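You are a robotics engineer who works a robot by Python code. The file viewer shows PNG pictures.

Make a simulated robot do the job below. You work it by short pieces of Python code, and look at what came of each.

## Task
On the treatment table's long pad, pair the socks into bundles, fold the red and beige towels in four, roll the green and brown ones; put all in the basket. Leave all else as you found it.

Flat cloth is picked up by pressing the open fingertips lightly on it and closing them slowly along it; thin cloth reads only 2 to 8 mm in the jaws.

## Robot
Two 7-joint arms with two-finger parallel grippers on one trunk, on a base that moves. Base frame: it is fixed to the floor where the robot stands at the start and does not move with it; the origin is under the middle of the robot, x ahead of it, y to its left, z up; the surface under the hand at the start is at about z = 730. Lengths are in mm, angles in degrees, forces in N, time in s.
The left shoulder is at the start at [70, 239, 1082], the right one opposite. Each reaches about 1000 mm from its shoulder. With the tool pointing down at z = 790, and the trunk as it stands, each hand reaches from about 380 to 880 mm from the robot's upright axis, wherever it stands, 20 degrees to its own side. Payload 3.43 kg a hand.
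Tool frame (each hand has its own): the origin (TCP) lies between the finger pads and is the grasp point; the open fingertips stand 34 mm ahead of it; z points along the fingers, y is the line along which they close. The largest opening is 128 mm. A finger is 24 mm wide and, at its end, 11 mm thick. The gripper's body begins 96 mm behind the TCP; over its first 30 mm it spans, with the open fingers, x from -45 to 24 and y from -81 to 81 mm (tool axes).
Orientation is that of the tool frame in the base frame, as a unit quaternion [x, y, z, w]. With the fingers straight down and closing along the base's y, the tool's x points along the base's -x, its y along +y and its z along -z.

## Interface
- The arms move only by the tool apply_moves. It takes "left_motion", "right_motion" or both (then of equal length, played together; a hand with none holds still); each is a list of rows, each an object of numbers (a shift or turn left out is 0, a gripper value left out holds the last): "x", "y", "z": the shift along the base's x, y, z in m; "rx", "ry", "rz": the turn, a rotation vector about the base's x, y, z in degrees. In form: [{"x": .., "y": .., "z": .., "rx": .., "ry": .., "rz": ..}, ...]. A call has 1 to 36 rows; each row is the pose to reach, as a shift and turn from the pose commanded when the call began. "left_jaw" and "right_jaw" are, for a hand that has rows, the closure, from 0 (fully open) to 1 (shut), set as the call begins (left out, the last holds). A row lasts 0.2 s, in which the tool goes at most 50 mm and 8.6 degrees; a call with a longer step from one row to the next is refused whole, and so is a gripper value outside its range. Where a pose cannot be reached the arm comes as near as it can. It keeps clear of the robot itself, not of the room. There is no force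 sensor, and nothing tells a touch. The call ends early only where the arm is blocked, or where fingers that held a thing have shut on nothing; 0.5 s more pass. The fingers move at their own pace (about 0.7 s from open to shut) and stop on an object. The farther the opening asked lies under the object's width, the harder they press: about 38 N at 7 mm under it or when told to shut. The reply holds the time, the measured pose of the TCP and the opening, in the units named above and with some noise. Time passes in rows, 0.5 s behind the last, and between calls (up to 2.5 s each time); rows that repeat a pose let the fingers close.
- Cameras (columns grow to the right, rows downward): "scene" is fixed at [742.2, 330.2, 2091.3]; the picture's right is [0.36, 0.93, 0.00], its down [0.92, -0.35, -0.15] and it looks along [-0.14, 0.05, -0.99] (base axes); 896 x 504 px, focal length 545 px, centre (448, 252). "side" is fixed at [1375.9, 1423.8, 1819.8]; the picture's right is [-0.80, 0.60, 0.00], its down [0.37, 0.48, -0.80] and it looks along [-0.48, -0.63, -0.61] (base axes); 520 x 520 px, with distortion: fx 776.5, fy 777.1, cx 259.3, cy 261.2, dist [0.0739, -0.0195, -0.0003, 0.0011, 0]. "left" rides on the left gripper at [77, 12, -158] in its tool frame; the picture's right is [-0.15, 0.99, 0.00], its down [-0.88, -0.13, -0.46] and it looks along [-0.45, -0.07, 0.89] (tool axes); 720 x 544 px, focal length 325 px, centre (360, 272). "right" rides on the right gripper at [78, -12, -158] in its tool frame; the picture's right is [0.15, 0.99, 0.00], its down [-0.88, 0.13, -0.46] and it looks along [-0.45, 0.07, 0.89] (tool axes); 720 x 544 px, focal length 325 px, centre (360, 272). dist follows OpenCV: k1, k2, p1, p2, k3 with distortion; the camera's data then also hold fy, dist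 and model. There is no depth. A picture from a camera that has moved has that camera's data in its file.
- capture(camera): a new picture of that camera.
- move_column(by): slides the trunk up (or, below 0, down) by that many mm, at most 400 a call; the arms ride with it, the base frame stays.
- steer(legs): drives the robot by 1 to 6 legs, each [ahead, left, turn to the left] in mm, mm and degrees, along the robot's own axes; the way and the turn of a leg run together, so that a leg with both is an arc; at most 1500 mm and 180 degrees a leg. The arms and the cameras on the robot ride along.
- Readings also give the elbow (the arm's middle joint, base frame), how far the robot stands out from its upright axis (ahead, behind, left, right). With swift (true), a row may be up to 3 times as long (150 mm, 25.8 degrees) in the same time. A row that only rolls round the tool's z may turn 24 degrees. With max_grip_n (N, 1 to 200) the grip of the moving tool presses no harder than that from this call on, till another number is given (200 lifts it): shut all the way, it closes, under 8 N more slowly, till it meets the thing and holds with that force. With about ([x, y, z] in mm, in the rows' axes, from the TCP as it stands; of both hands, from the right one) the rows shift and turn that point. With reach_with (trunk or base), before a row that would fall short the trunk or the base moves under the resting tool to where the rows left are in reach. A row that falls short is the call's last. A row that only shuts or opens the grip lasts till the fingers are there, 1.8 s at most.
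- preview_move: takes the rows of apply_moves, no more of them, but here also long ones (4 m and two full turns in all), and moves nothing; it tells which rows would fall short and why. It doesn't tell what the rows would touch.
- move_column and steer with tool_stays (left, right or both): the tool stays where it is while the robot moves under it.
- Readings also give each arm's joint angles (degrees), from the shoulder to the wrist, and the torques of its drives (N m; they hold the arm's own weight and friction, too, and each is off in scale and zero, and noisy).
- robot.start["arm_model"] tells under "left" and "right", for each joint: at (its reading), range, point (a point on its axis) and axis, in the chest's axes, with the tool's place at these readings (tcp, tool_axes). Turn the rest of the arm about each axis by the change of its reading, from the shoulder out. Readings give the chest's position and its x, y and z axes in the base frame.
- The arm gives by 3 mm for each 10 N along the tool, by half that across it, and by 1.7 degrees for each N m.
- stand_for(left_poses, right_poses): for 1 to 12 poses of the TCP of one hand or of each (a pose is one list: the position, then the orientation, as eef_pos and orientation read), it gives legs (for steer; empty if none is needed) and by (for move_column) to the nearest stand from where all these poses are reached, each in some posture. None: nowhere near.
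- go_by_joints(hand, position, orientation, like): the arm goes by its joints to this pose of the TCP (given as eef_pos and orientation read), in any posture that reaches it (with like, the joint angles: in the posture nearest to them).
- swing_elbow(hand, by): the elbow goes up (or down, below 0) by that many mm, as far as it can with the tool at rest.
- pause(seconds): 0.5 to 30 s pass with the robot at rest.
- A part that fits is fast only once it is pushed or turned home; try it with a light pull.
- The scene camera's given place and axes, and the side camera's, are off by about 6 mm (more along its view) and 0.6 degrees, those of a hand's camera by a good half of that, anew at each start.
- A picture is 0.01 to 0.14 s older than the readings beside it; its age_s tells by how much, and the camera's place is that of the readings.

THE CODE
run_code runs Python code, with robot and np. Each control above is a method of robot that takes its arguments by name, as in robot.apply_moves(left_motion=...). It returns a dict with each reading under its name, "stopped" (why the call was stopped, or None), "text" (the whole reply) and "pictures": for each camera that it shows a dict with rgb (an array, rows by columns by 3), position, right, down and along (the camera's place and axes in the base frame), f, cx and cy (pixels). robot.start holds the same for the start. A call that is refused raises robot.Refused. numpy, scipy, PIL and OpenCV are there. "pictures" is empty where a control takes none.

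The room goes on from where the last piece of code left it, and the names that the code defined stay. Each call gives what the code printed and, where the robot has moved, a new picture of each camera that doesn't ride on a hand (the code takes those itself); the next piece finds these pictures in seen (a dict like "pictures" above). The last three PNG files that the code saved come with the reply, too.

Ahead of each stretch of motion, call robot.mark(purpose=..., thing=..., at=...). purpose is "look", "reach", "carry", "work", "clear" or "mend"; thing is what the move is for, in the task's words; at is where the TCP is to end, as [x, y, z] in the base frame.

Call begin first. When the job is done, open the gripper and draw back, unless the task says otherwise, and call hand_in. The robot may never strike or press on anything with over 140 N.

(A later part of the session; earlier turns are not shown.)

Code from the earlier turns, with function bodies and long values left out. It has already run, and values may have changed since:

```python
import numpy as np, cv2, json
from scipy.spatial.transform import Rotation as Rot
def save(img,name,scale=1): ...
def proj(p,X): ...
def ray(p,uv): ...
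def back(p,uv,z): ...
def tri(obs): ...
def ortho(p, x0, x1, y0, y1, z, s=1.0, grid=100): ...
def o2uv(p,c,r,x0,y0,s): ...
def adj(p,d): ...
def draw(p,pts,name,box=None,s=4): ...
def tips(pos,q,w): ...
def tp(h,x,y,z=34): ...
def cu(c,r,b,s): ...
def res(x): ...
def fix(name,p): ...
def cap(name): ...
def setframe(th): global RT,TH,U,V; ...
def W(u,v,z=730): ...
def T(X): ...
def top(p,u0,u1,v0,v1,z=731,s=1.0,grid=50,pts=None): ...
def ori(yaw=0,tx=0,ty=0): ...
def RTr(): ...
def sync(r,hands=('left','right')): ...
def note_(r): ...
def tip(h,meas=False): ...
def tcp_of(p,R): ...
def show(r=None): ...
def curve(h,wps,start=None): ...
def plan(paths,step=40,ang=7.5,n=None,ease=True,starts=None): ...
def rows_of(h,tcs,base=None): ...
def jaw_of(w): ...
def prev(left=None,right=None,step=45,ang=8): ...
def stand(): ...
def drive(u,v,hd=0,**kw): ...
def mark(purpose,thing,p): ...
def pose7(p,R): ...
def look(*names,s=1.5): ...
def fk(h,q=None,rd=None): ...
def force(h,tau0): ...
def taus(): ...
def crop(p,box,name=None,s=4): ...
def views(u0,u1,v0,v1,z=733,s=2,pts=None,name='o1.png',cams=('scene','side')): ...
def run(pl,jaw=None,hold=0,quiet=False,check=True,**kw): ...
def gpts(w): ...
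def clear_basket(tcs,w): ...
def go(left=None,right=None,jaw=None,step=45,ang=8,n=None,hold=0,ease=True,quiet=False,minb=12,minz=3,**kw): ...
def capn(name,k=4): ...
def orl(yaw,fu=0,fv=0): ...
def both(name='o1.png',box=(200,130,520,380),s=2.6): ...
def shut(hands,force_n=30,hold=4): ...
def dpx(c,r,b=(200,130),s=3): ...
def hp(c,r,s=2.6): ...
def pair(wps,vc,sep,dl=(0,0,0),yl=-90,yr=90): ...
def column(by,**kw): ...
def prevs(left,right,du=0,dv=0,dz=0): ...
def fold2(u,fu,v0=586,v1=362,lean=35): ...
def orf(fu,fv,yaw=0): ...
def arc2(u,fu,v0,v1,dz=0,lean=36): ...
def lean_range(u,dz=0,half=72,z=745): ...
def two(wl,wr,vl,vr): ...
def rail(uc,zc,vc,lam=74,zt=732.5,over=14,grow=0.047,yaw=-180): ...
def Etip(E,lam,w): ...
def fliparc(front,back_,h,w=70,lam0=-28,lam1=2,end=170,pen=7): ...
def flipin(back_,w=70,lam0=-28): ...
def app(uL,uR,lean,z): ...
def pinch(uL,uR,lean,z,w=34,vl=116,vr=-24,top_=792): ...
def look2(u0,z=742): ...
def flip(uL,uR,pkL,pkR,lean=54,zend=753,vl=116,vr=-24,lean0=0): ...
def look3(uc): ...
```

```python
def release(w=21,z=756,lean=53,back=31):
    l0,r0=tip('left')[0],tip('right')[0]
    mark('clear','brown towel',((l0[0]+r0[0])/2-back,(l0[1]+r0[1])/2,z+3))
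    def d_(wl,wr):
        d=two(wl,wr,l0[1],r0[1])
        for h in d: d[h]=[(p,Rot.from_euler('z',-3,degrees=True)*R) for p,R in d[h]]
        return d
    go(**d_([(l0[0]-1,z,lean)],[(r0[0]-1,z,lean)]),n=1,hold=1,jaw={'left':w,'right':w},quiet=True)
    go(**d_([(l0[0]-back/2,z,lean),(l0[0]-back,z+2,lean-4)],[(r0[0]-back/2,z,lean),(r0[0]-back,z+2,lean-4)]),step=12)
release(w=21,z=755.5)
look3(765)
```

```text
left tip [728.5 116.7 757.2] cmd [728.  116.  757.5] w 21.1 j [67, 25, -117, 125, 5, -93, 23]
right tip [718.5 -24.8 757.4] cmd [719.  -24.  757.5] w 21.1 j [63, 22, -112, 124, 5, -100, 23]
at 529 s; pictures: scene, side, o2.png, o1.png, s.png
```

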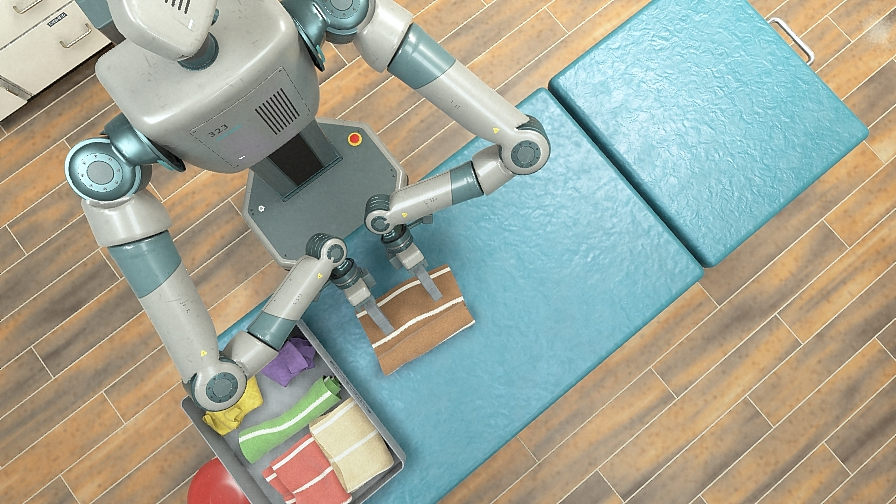

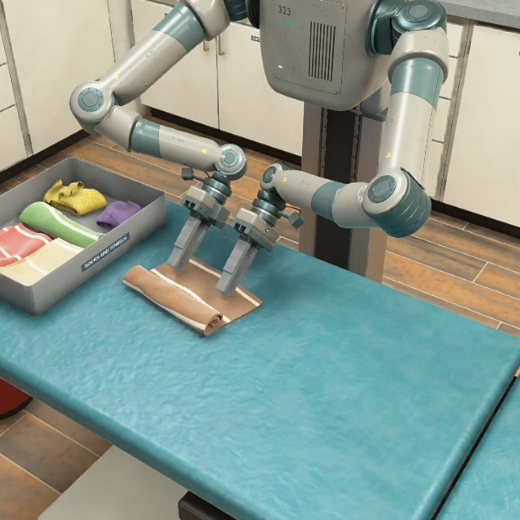

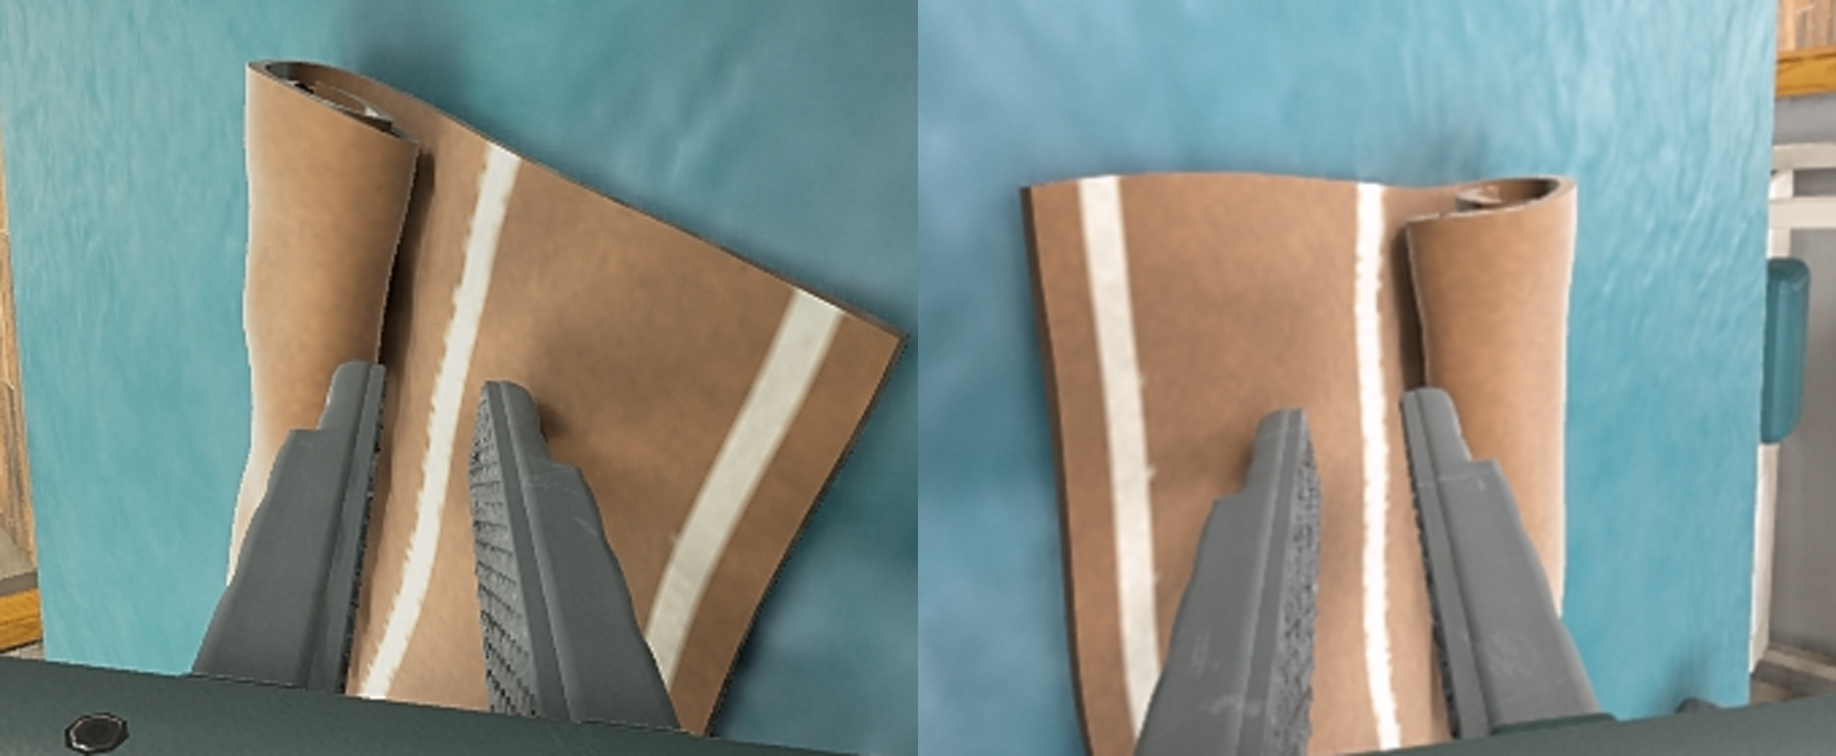

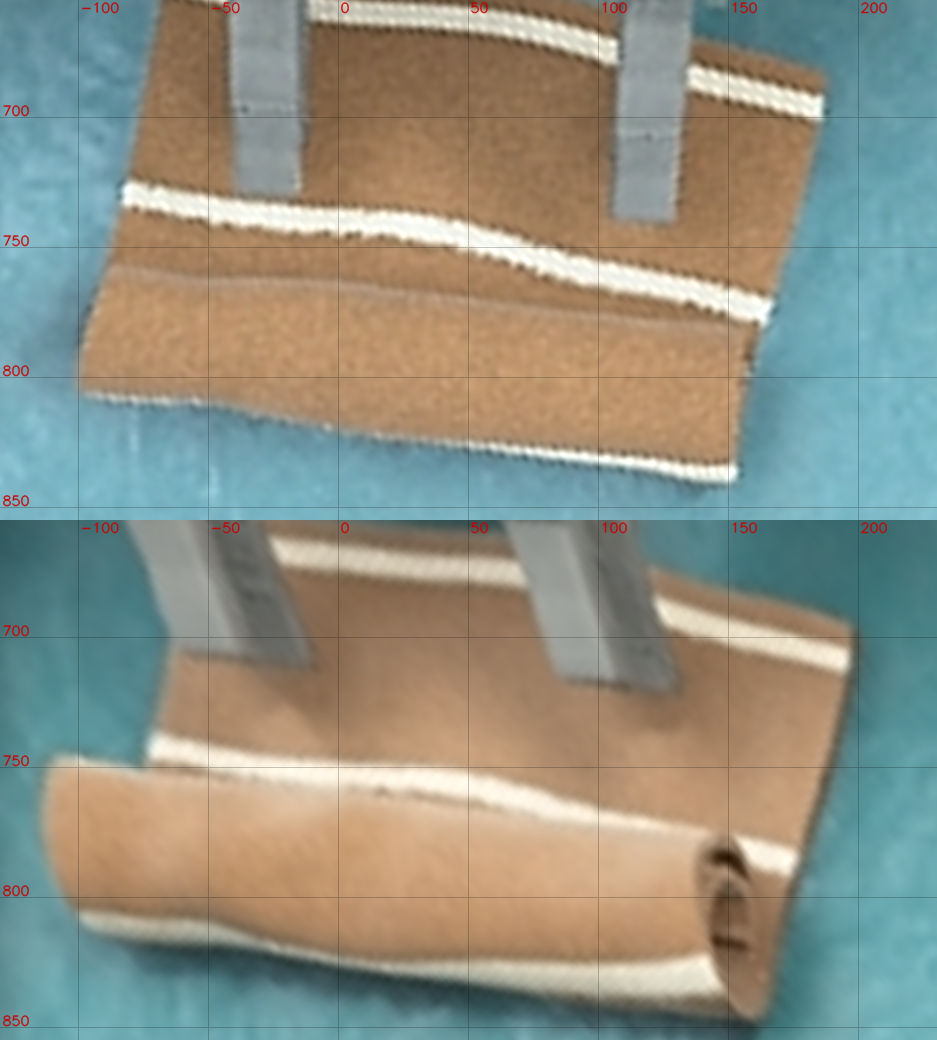

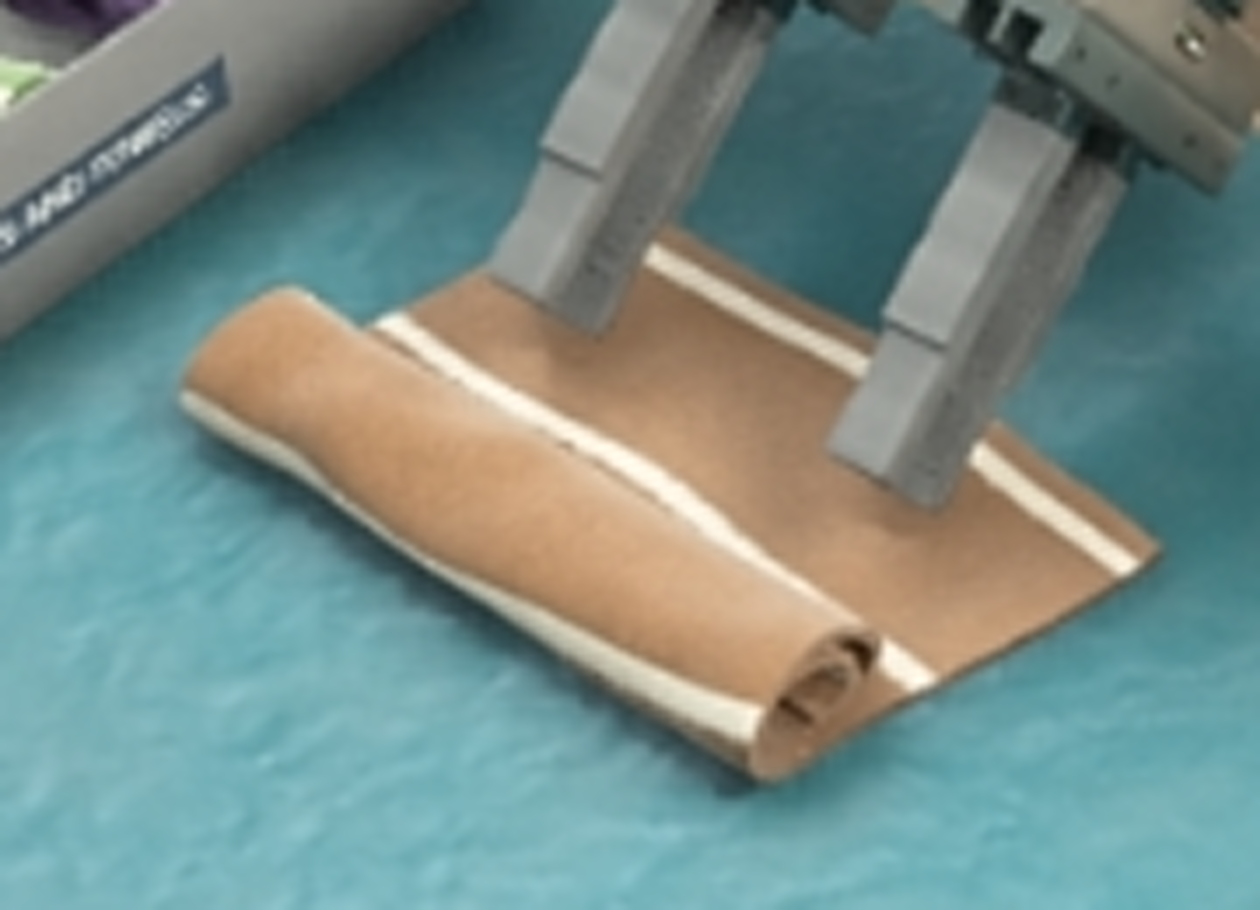

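```python
YW=-8
def twoy(wl,wr,yw=None):
    """waypoints (u,v,z,lean), hands yawed with the towel"""
    Z=Rot.from_euler('z',YW if yw is None else yw,degrees=True)
    return dict(left=[((w[0],w[1],w[2]),Z*orl(-90,w[3])) for w in wl],right=[((w[0],w[1],w[2]),Z*orl(90,w[3])) for w in wr])
mark('work','brown towel',(743,33,733))
go(**twoy([(738,110,757,30),(749,104,746,11),(751,103,732.4,5)],[(726,-30,757,30),(734,-36,746,11),(736,-37,732.4,5)]),step=25,quiet=True)
go(**twoy([(751,103,732.8,5)],[(736,-37,732.8,5)]),n=1,hold=1,jaw={'left':47,'right':46})
look2(690,746)
p=cap('side'); c=proj(p,W(790,40,745)).astype(int); save(crop(p,(c[0]-90,c[1]-70,c[0]+90,c[1]+60),s=7),'s.png')
```

```text
left tip [752.3 103.  735.3] cmd [751.  103.  732.8] w 46.8 j [80, 22, -108, 99, 71, -68, -15]
right tip [736.7 -37.6 735.1] cmd [736.  -37.  732.8] w 45.6 j [69, 26, -94, 102, 64, -81, -3]
at 532 s; pictures: scene, side, o1.png, o2.png, s.png
```

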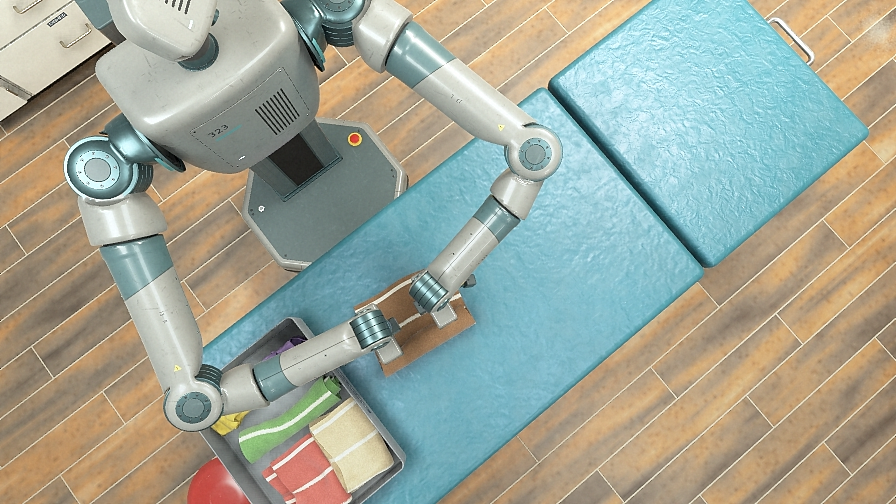

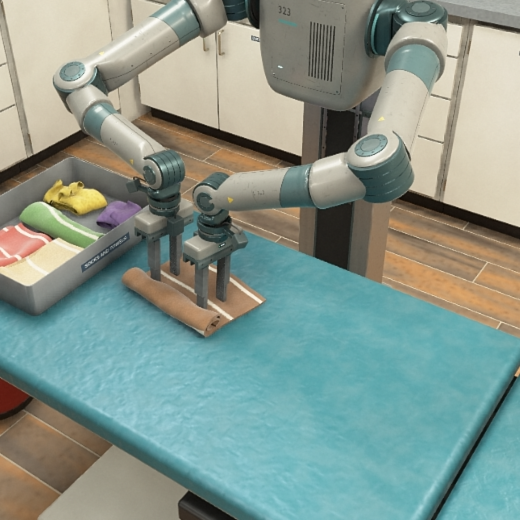

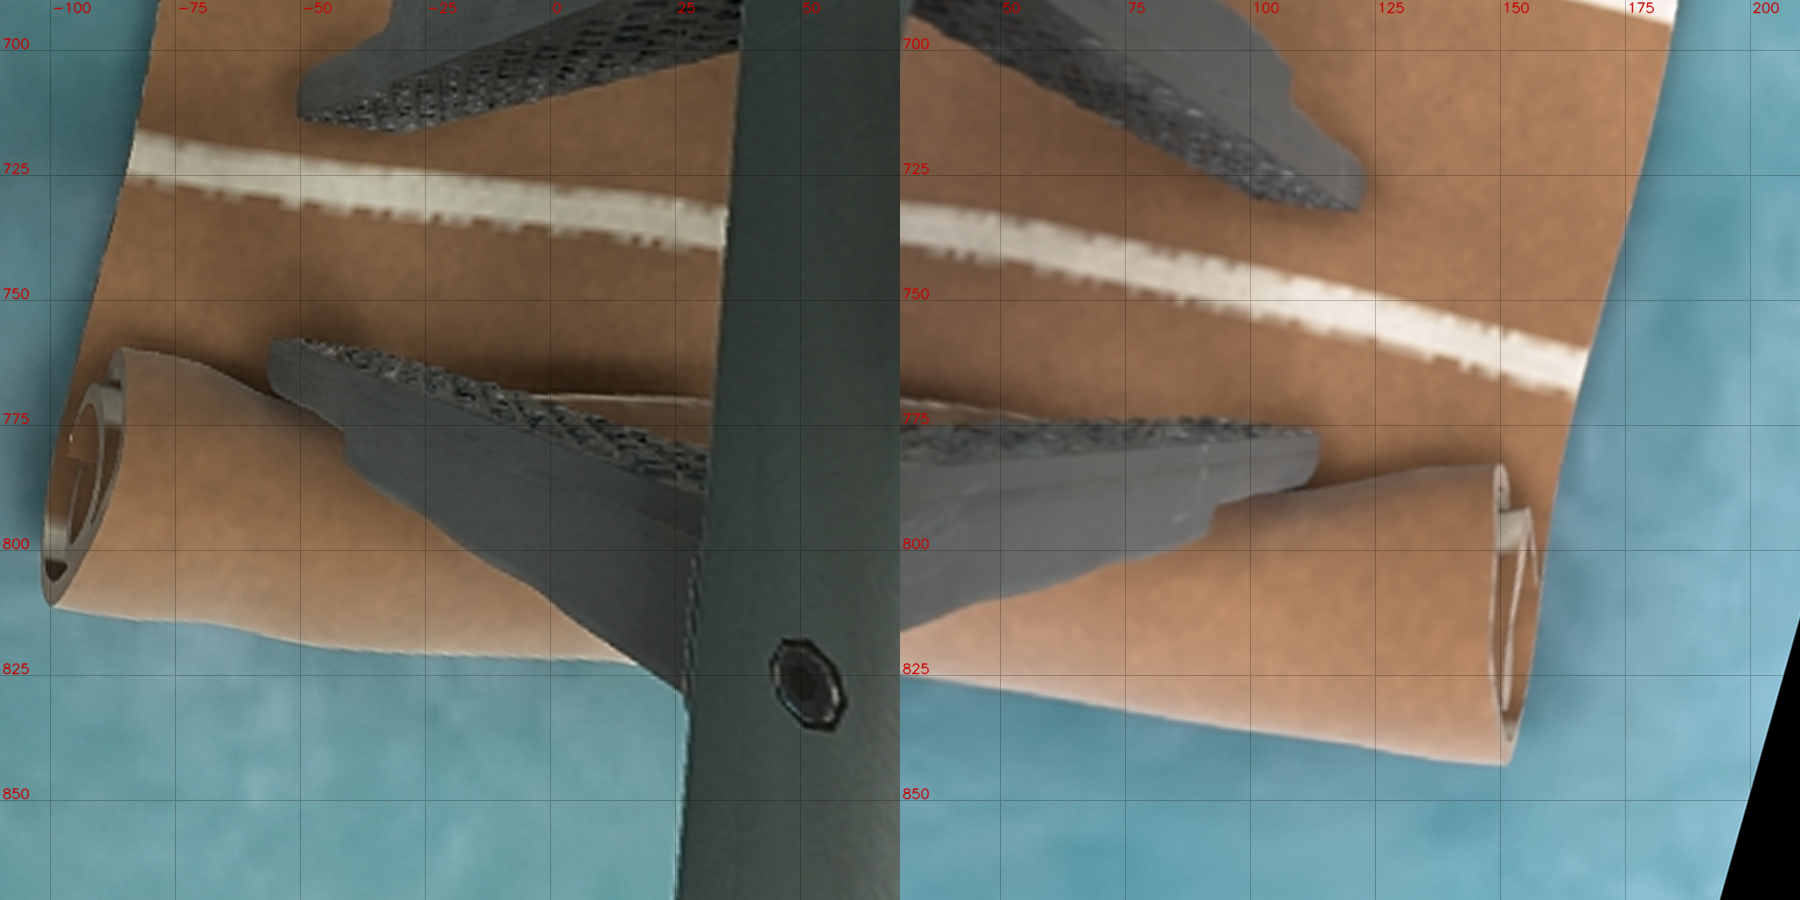

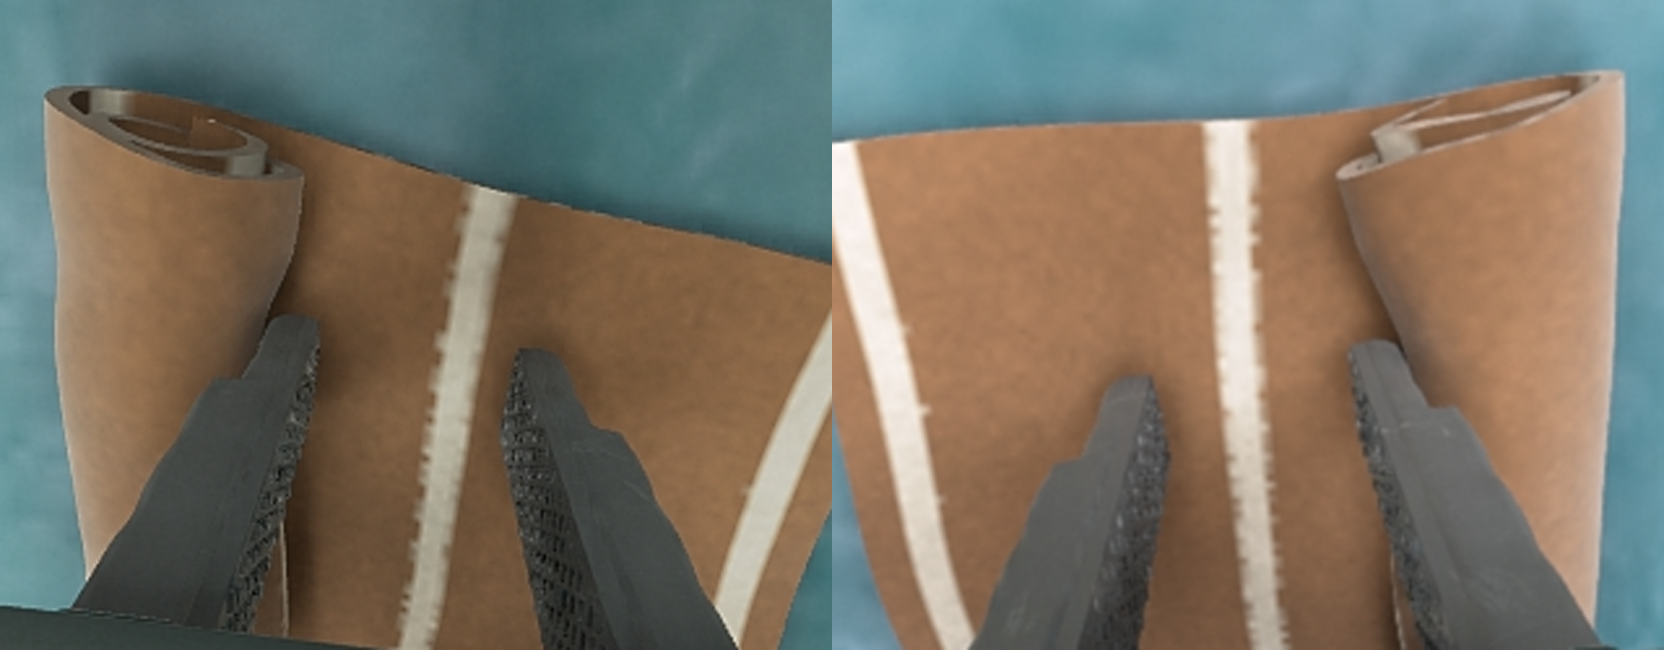

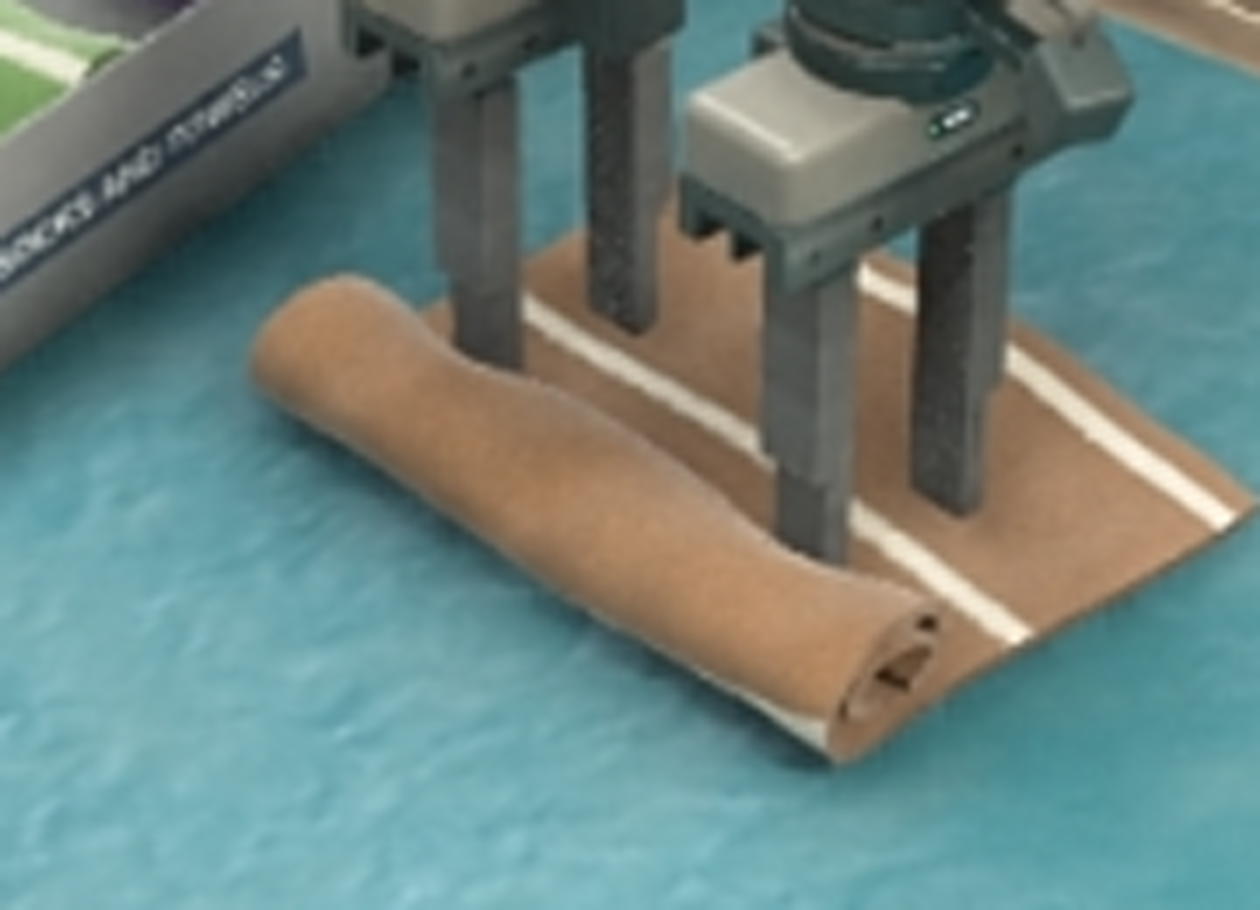

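```python
mark('reach','brown towel',(813,24,739))
go(**twoy([(748,103,752,5),(760,102,782,0),(806,96,792,-14),(830,93,772,-22),(822,94,738.8,-22)],
          [(733,-37,752,5),(745,-38,782,0),(789,-44,792,-14),(813,-47,772,-22),(804.5,-46,738.8,-22)],-7),jaw={'left':38,'right':38},step=28)
look2(700,744)
p=cap('side'); c=proj(p,W(800,40,745)).astype(int); save(crop(p,(c[0]-90,c[1]-70,c[0]+90,c[1]+60),s=7),'s.png')
```

```text
left tip [823.6  93.8 740.5] cmd [822.   94.  738.8] w 37.8 j [76, 2, -103, 43, 102, -89, -57]
right tip [805.8 -46.8 740.3] cmd [804.5 -46.  738.8] w 36.7 j [71, 14, -87, 57, 92, -92, -41]
at 534 s; pictures: scene, side, o1.png, o2.png, s.png
```

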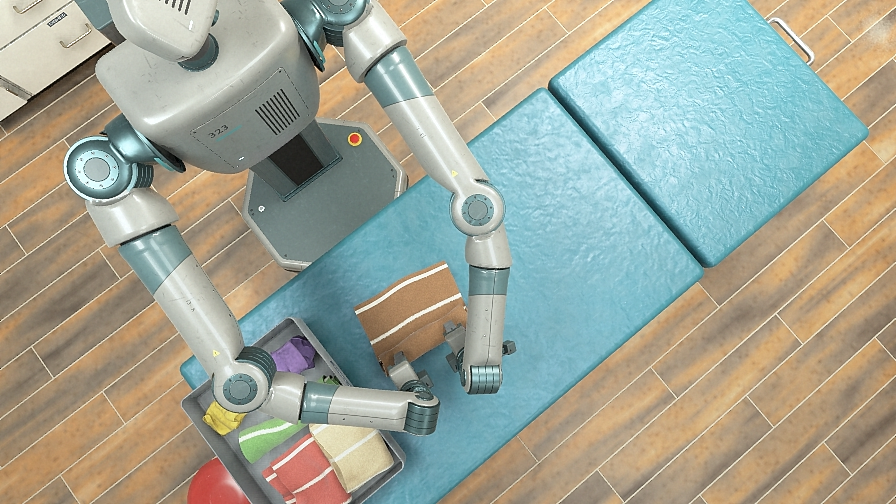

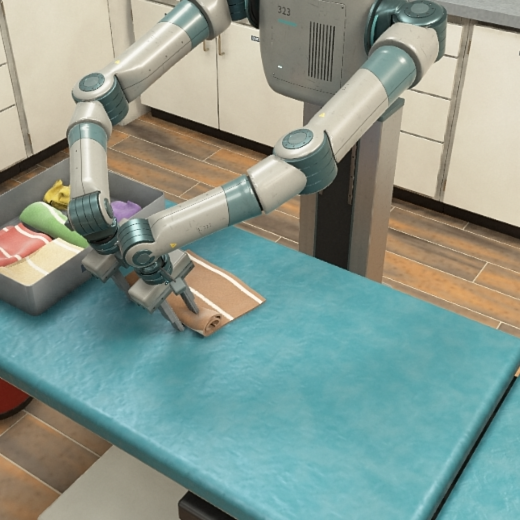

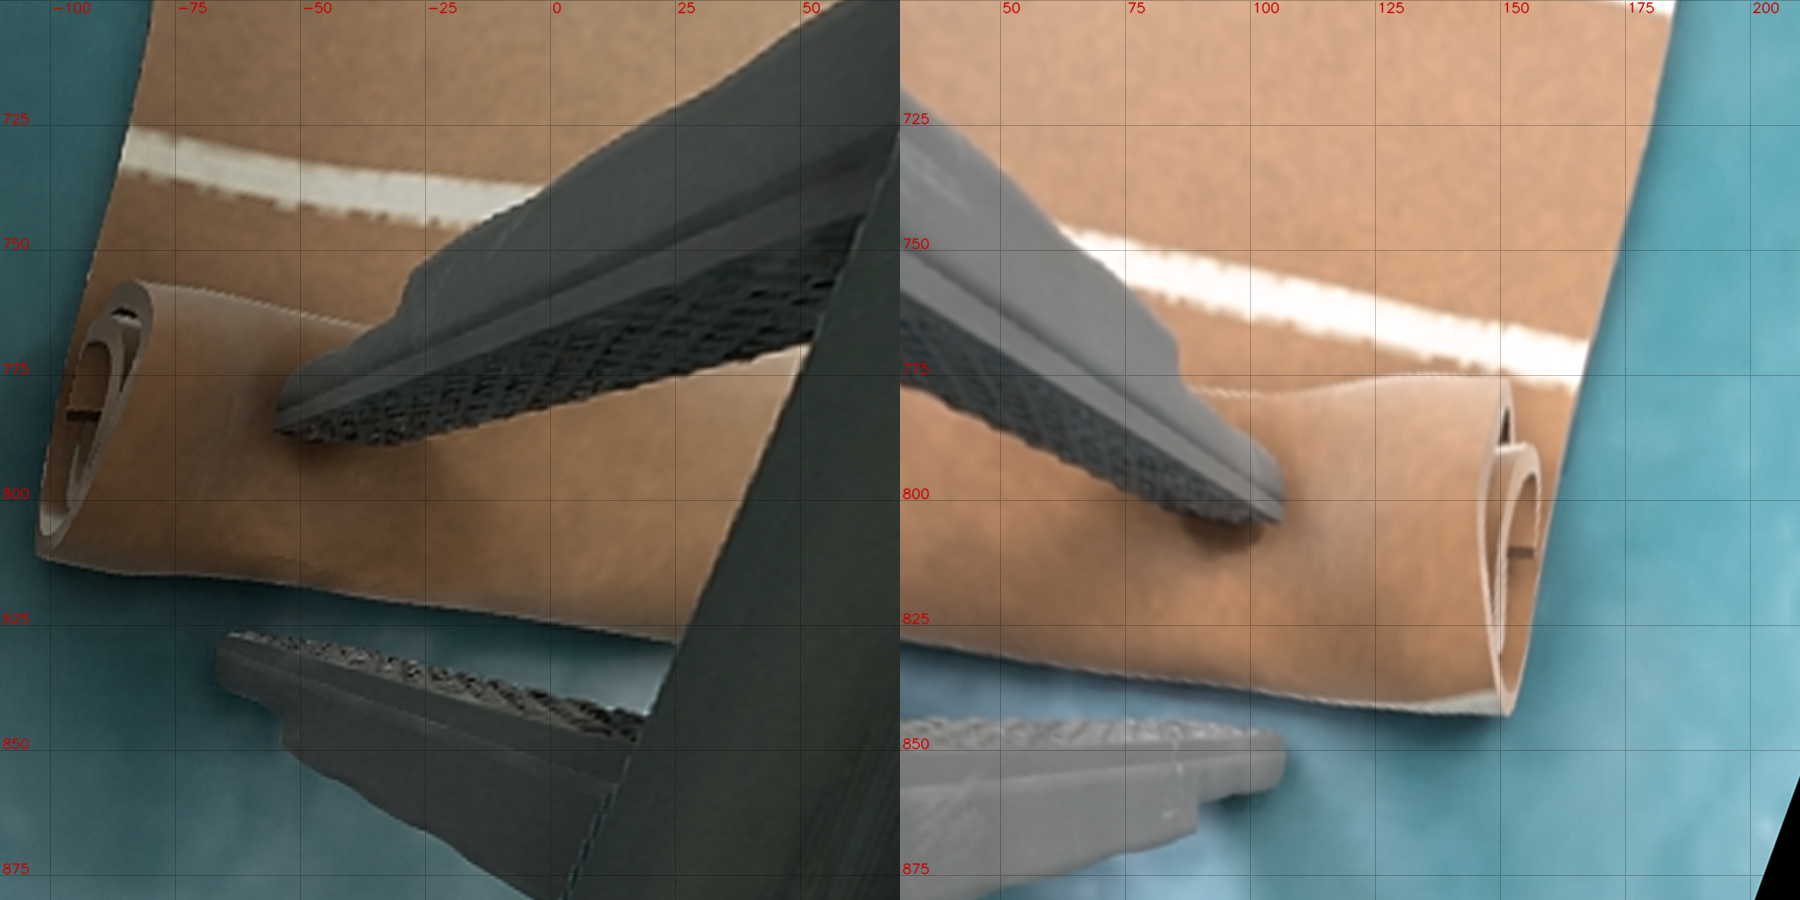

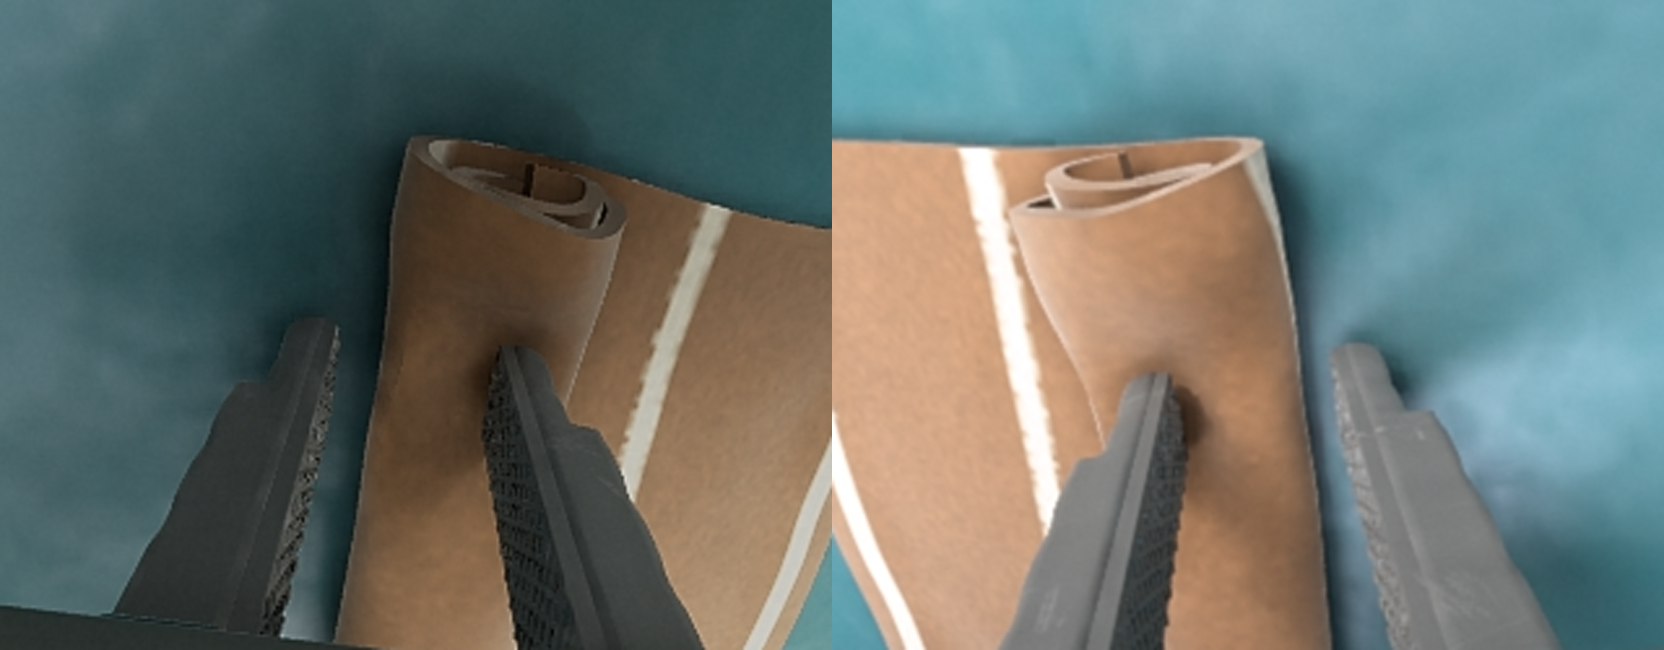

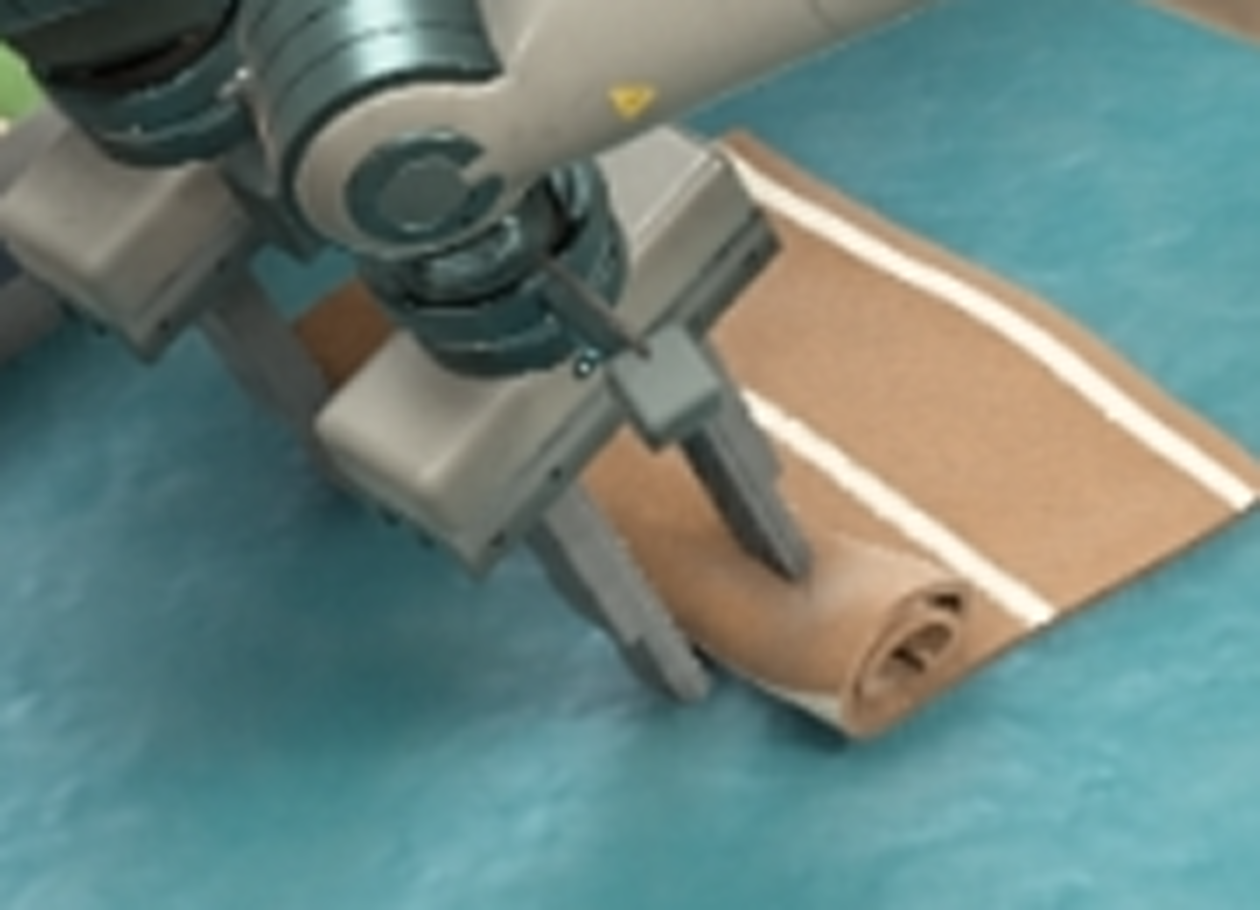

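```python
mark('work','brown towel',(813,24,739))
shut(['left','right'],force_n=20)
look2(700,742)
p=cap('side'); c=proj(p,W(800,40,745)).astype(int); save(crop(p,(c[0]-90,c[1]-70,c[0]+90,c[1]+60),s=7),'s.png')
```

```text
left tip [823.1  93.8 741.3] cmd [822.   94.  738.8] w 8.2 j [76, 2, -102, 42, 102, -90, -58]
right tip [805.3 -47.2 740.6] cmd [804.5 -46.  738.8] w 9.0 j [70, 13, -87, 56, 92, -92, -41]
at 537 s; pictures: scene, side, o1.png, o2.png, s.png
```

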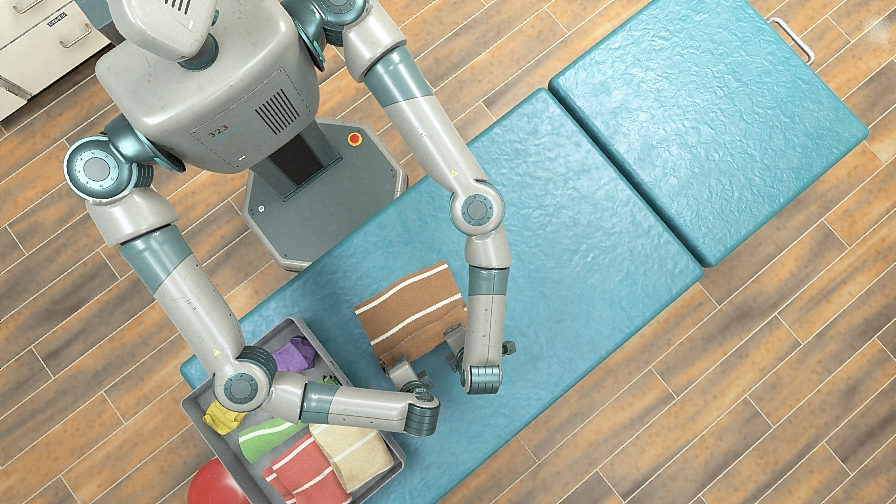

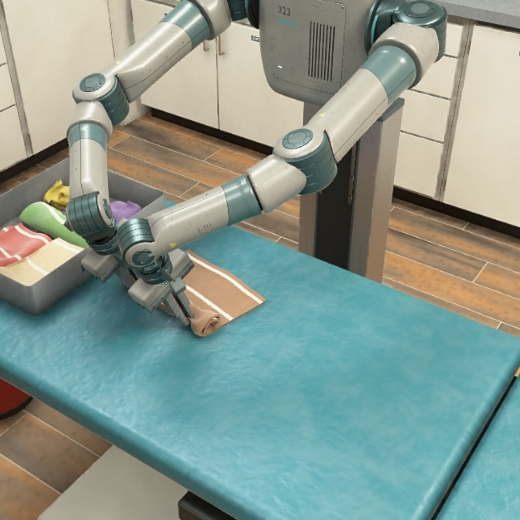

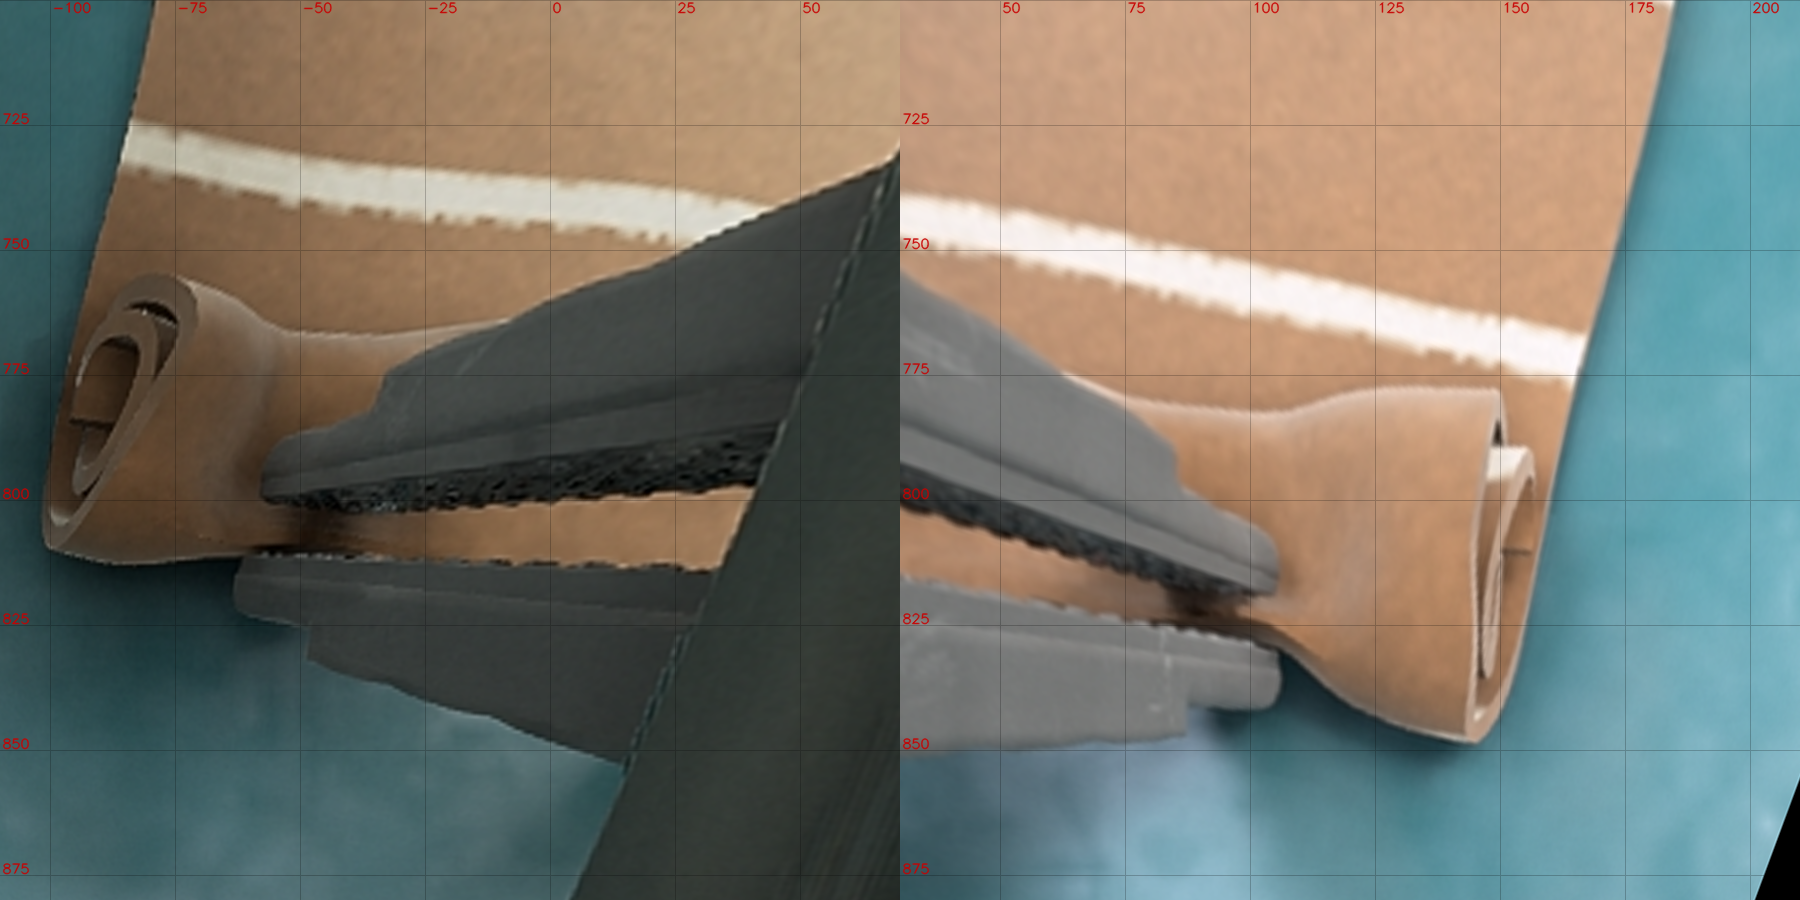

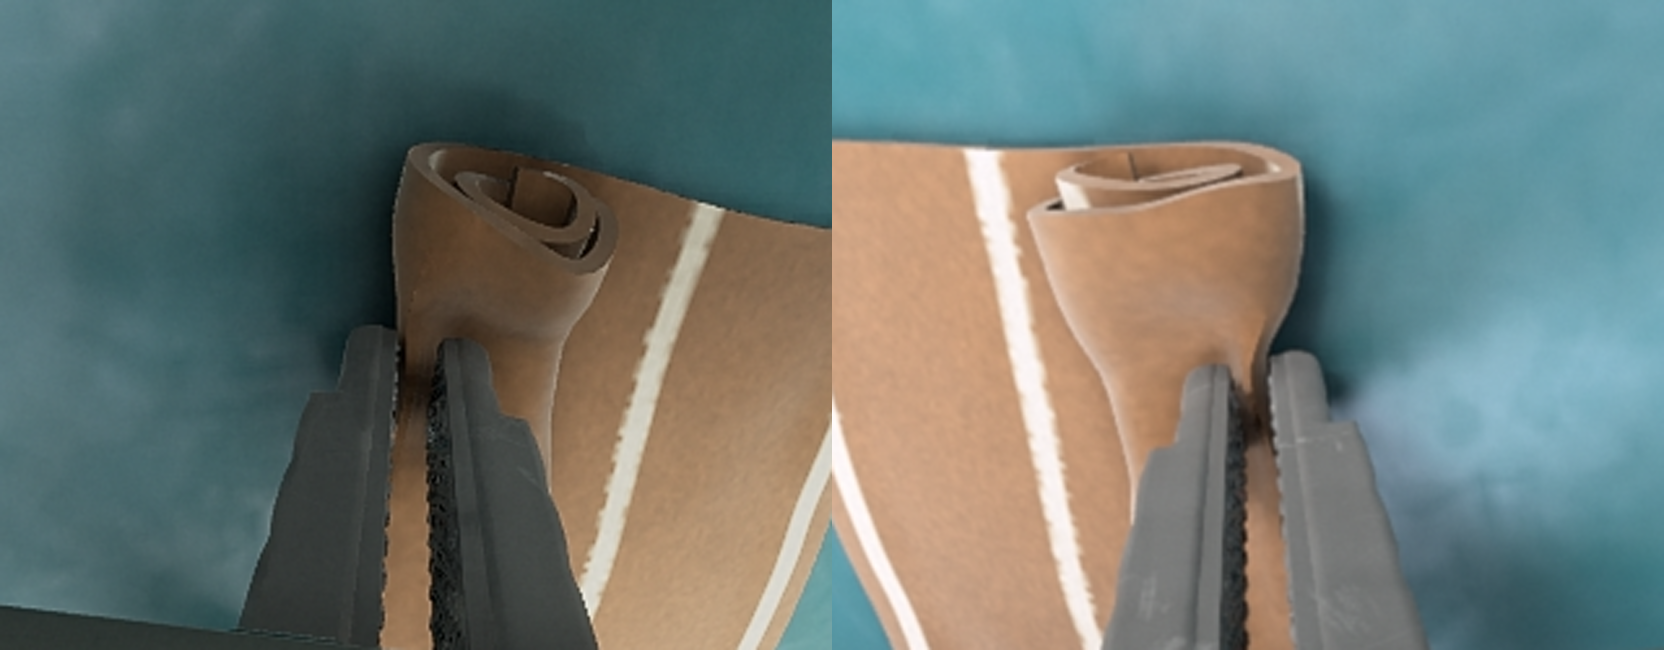

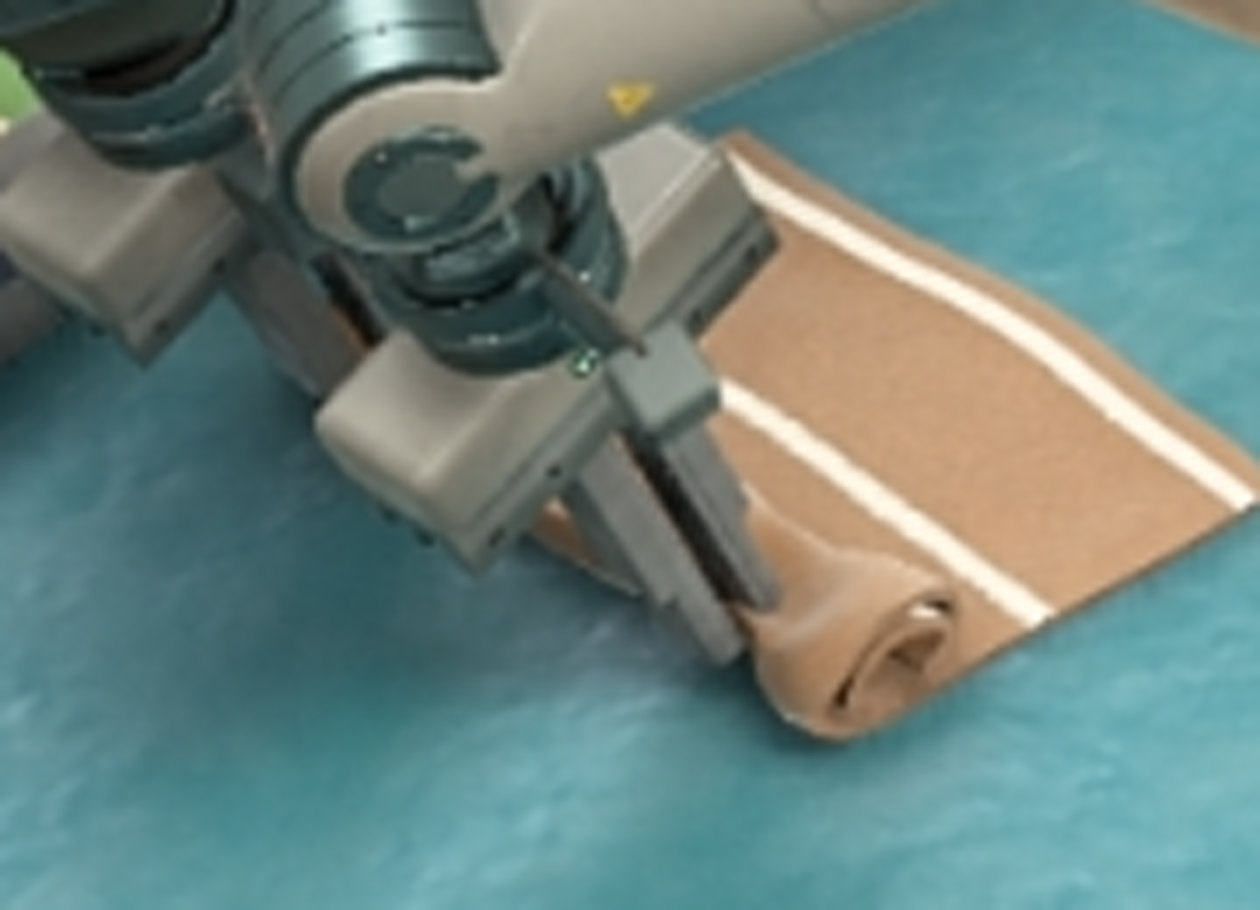

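```python
def flip2(DL,DR,pkL,pkR,lean=57,zend=753,yw=-8,drag=0):
    l0,r0=tip('left',True)[0],tip('right',True)[0]; k=np.tan(np.radians(-yw))
    mark('work','brown towel',((l0[0]+r0[0]-DL-DR)/2+drag,(l0[1]+r0[1])/2+k*DL,zend))
    def path(p,D,pk):
        w=[(p[0]+0.6*drag,741+0.4*(pk-741),-12),(p[0]+drag-0.08*D,741+0.78*(pk-741),2),(p[0]+drag-0.27*D,pk-1,17),(p[0]+drag-0.52*D,pk,32),(p[0]+drag-0.8*D,pk-0.42*(pk-zend),46),(p[0]+drag-D,zend,lean)]
        return [(a,p[1]+k*(p[0]-a),b,c) for a,b,c in w]
    go(**twoy(path(l0,DL,pkL),path(r0,DR,pkR),yw),step=25,ang=8)
flip2(86,83,783,781)
look3(755)
```

```text
left tip [737.6 106.4 752.9] cmd [737.1 105.9 753. ] w 5.1 j [68, 23, -124, 122, -6, -92, 26]
right tip [721.3 -35.8 753. ] cmd [722.3 -35.6 753. ] w 6.2 j [62, 19, -118, 121, -1, -107, 30]
at 540 s; pictures: scene, side, o2.png, o1.png, s.png
```

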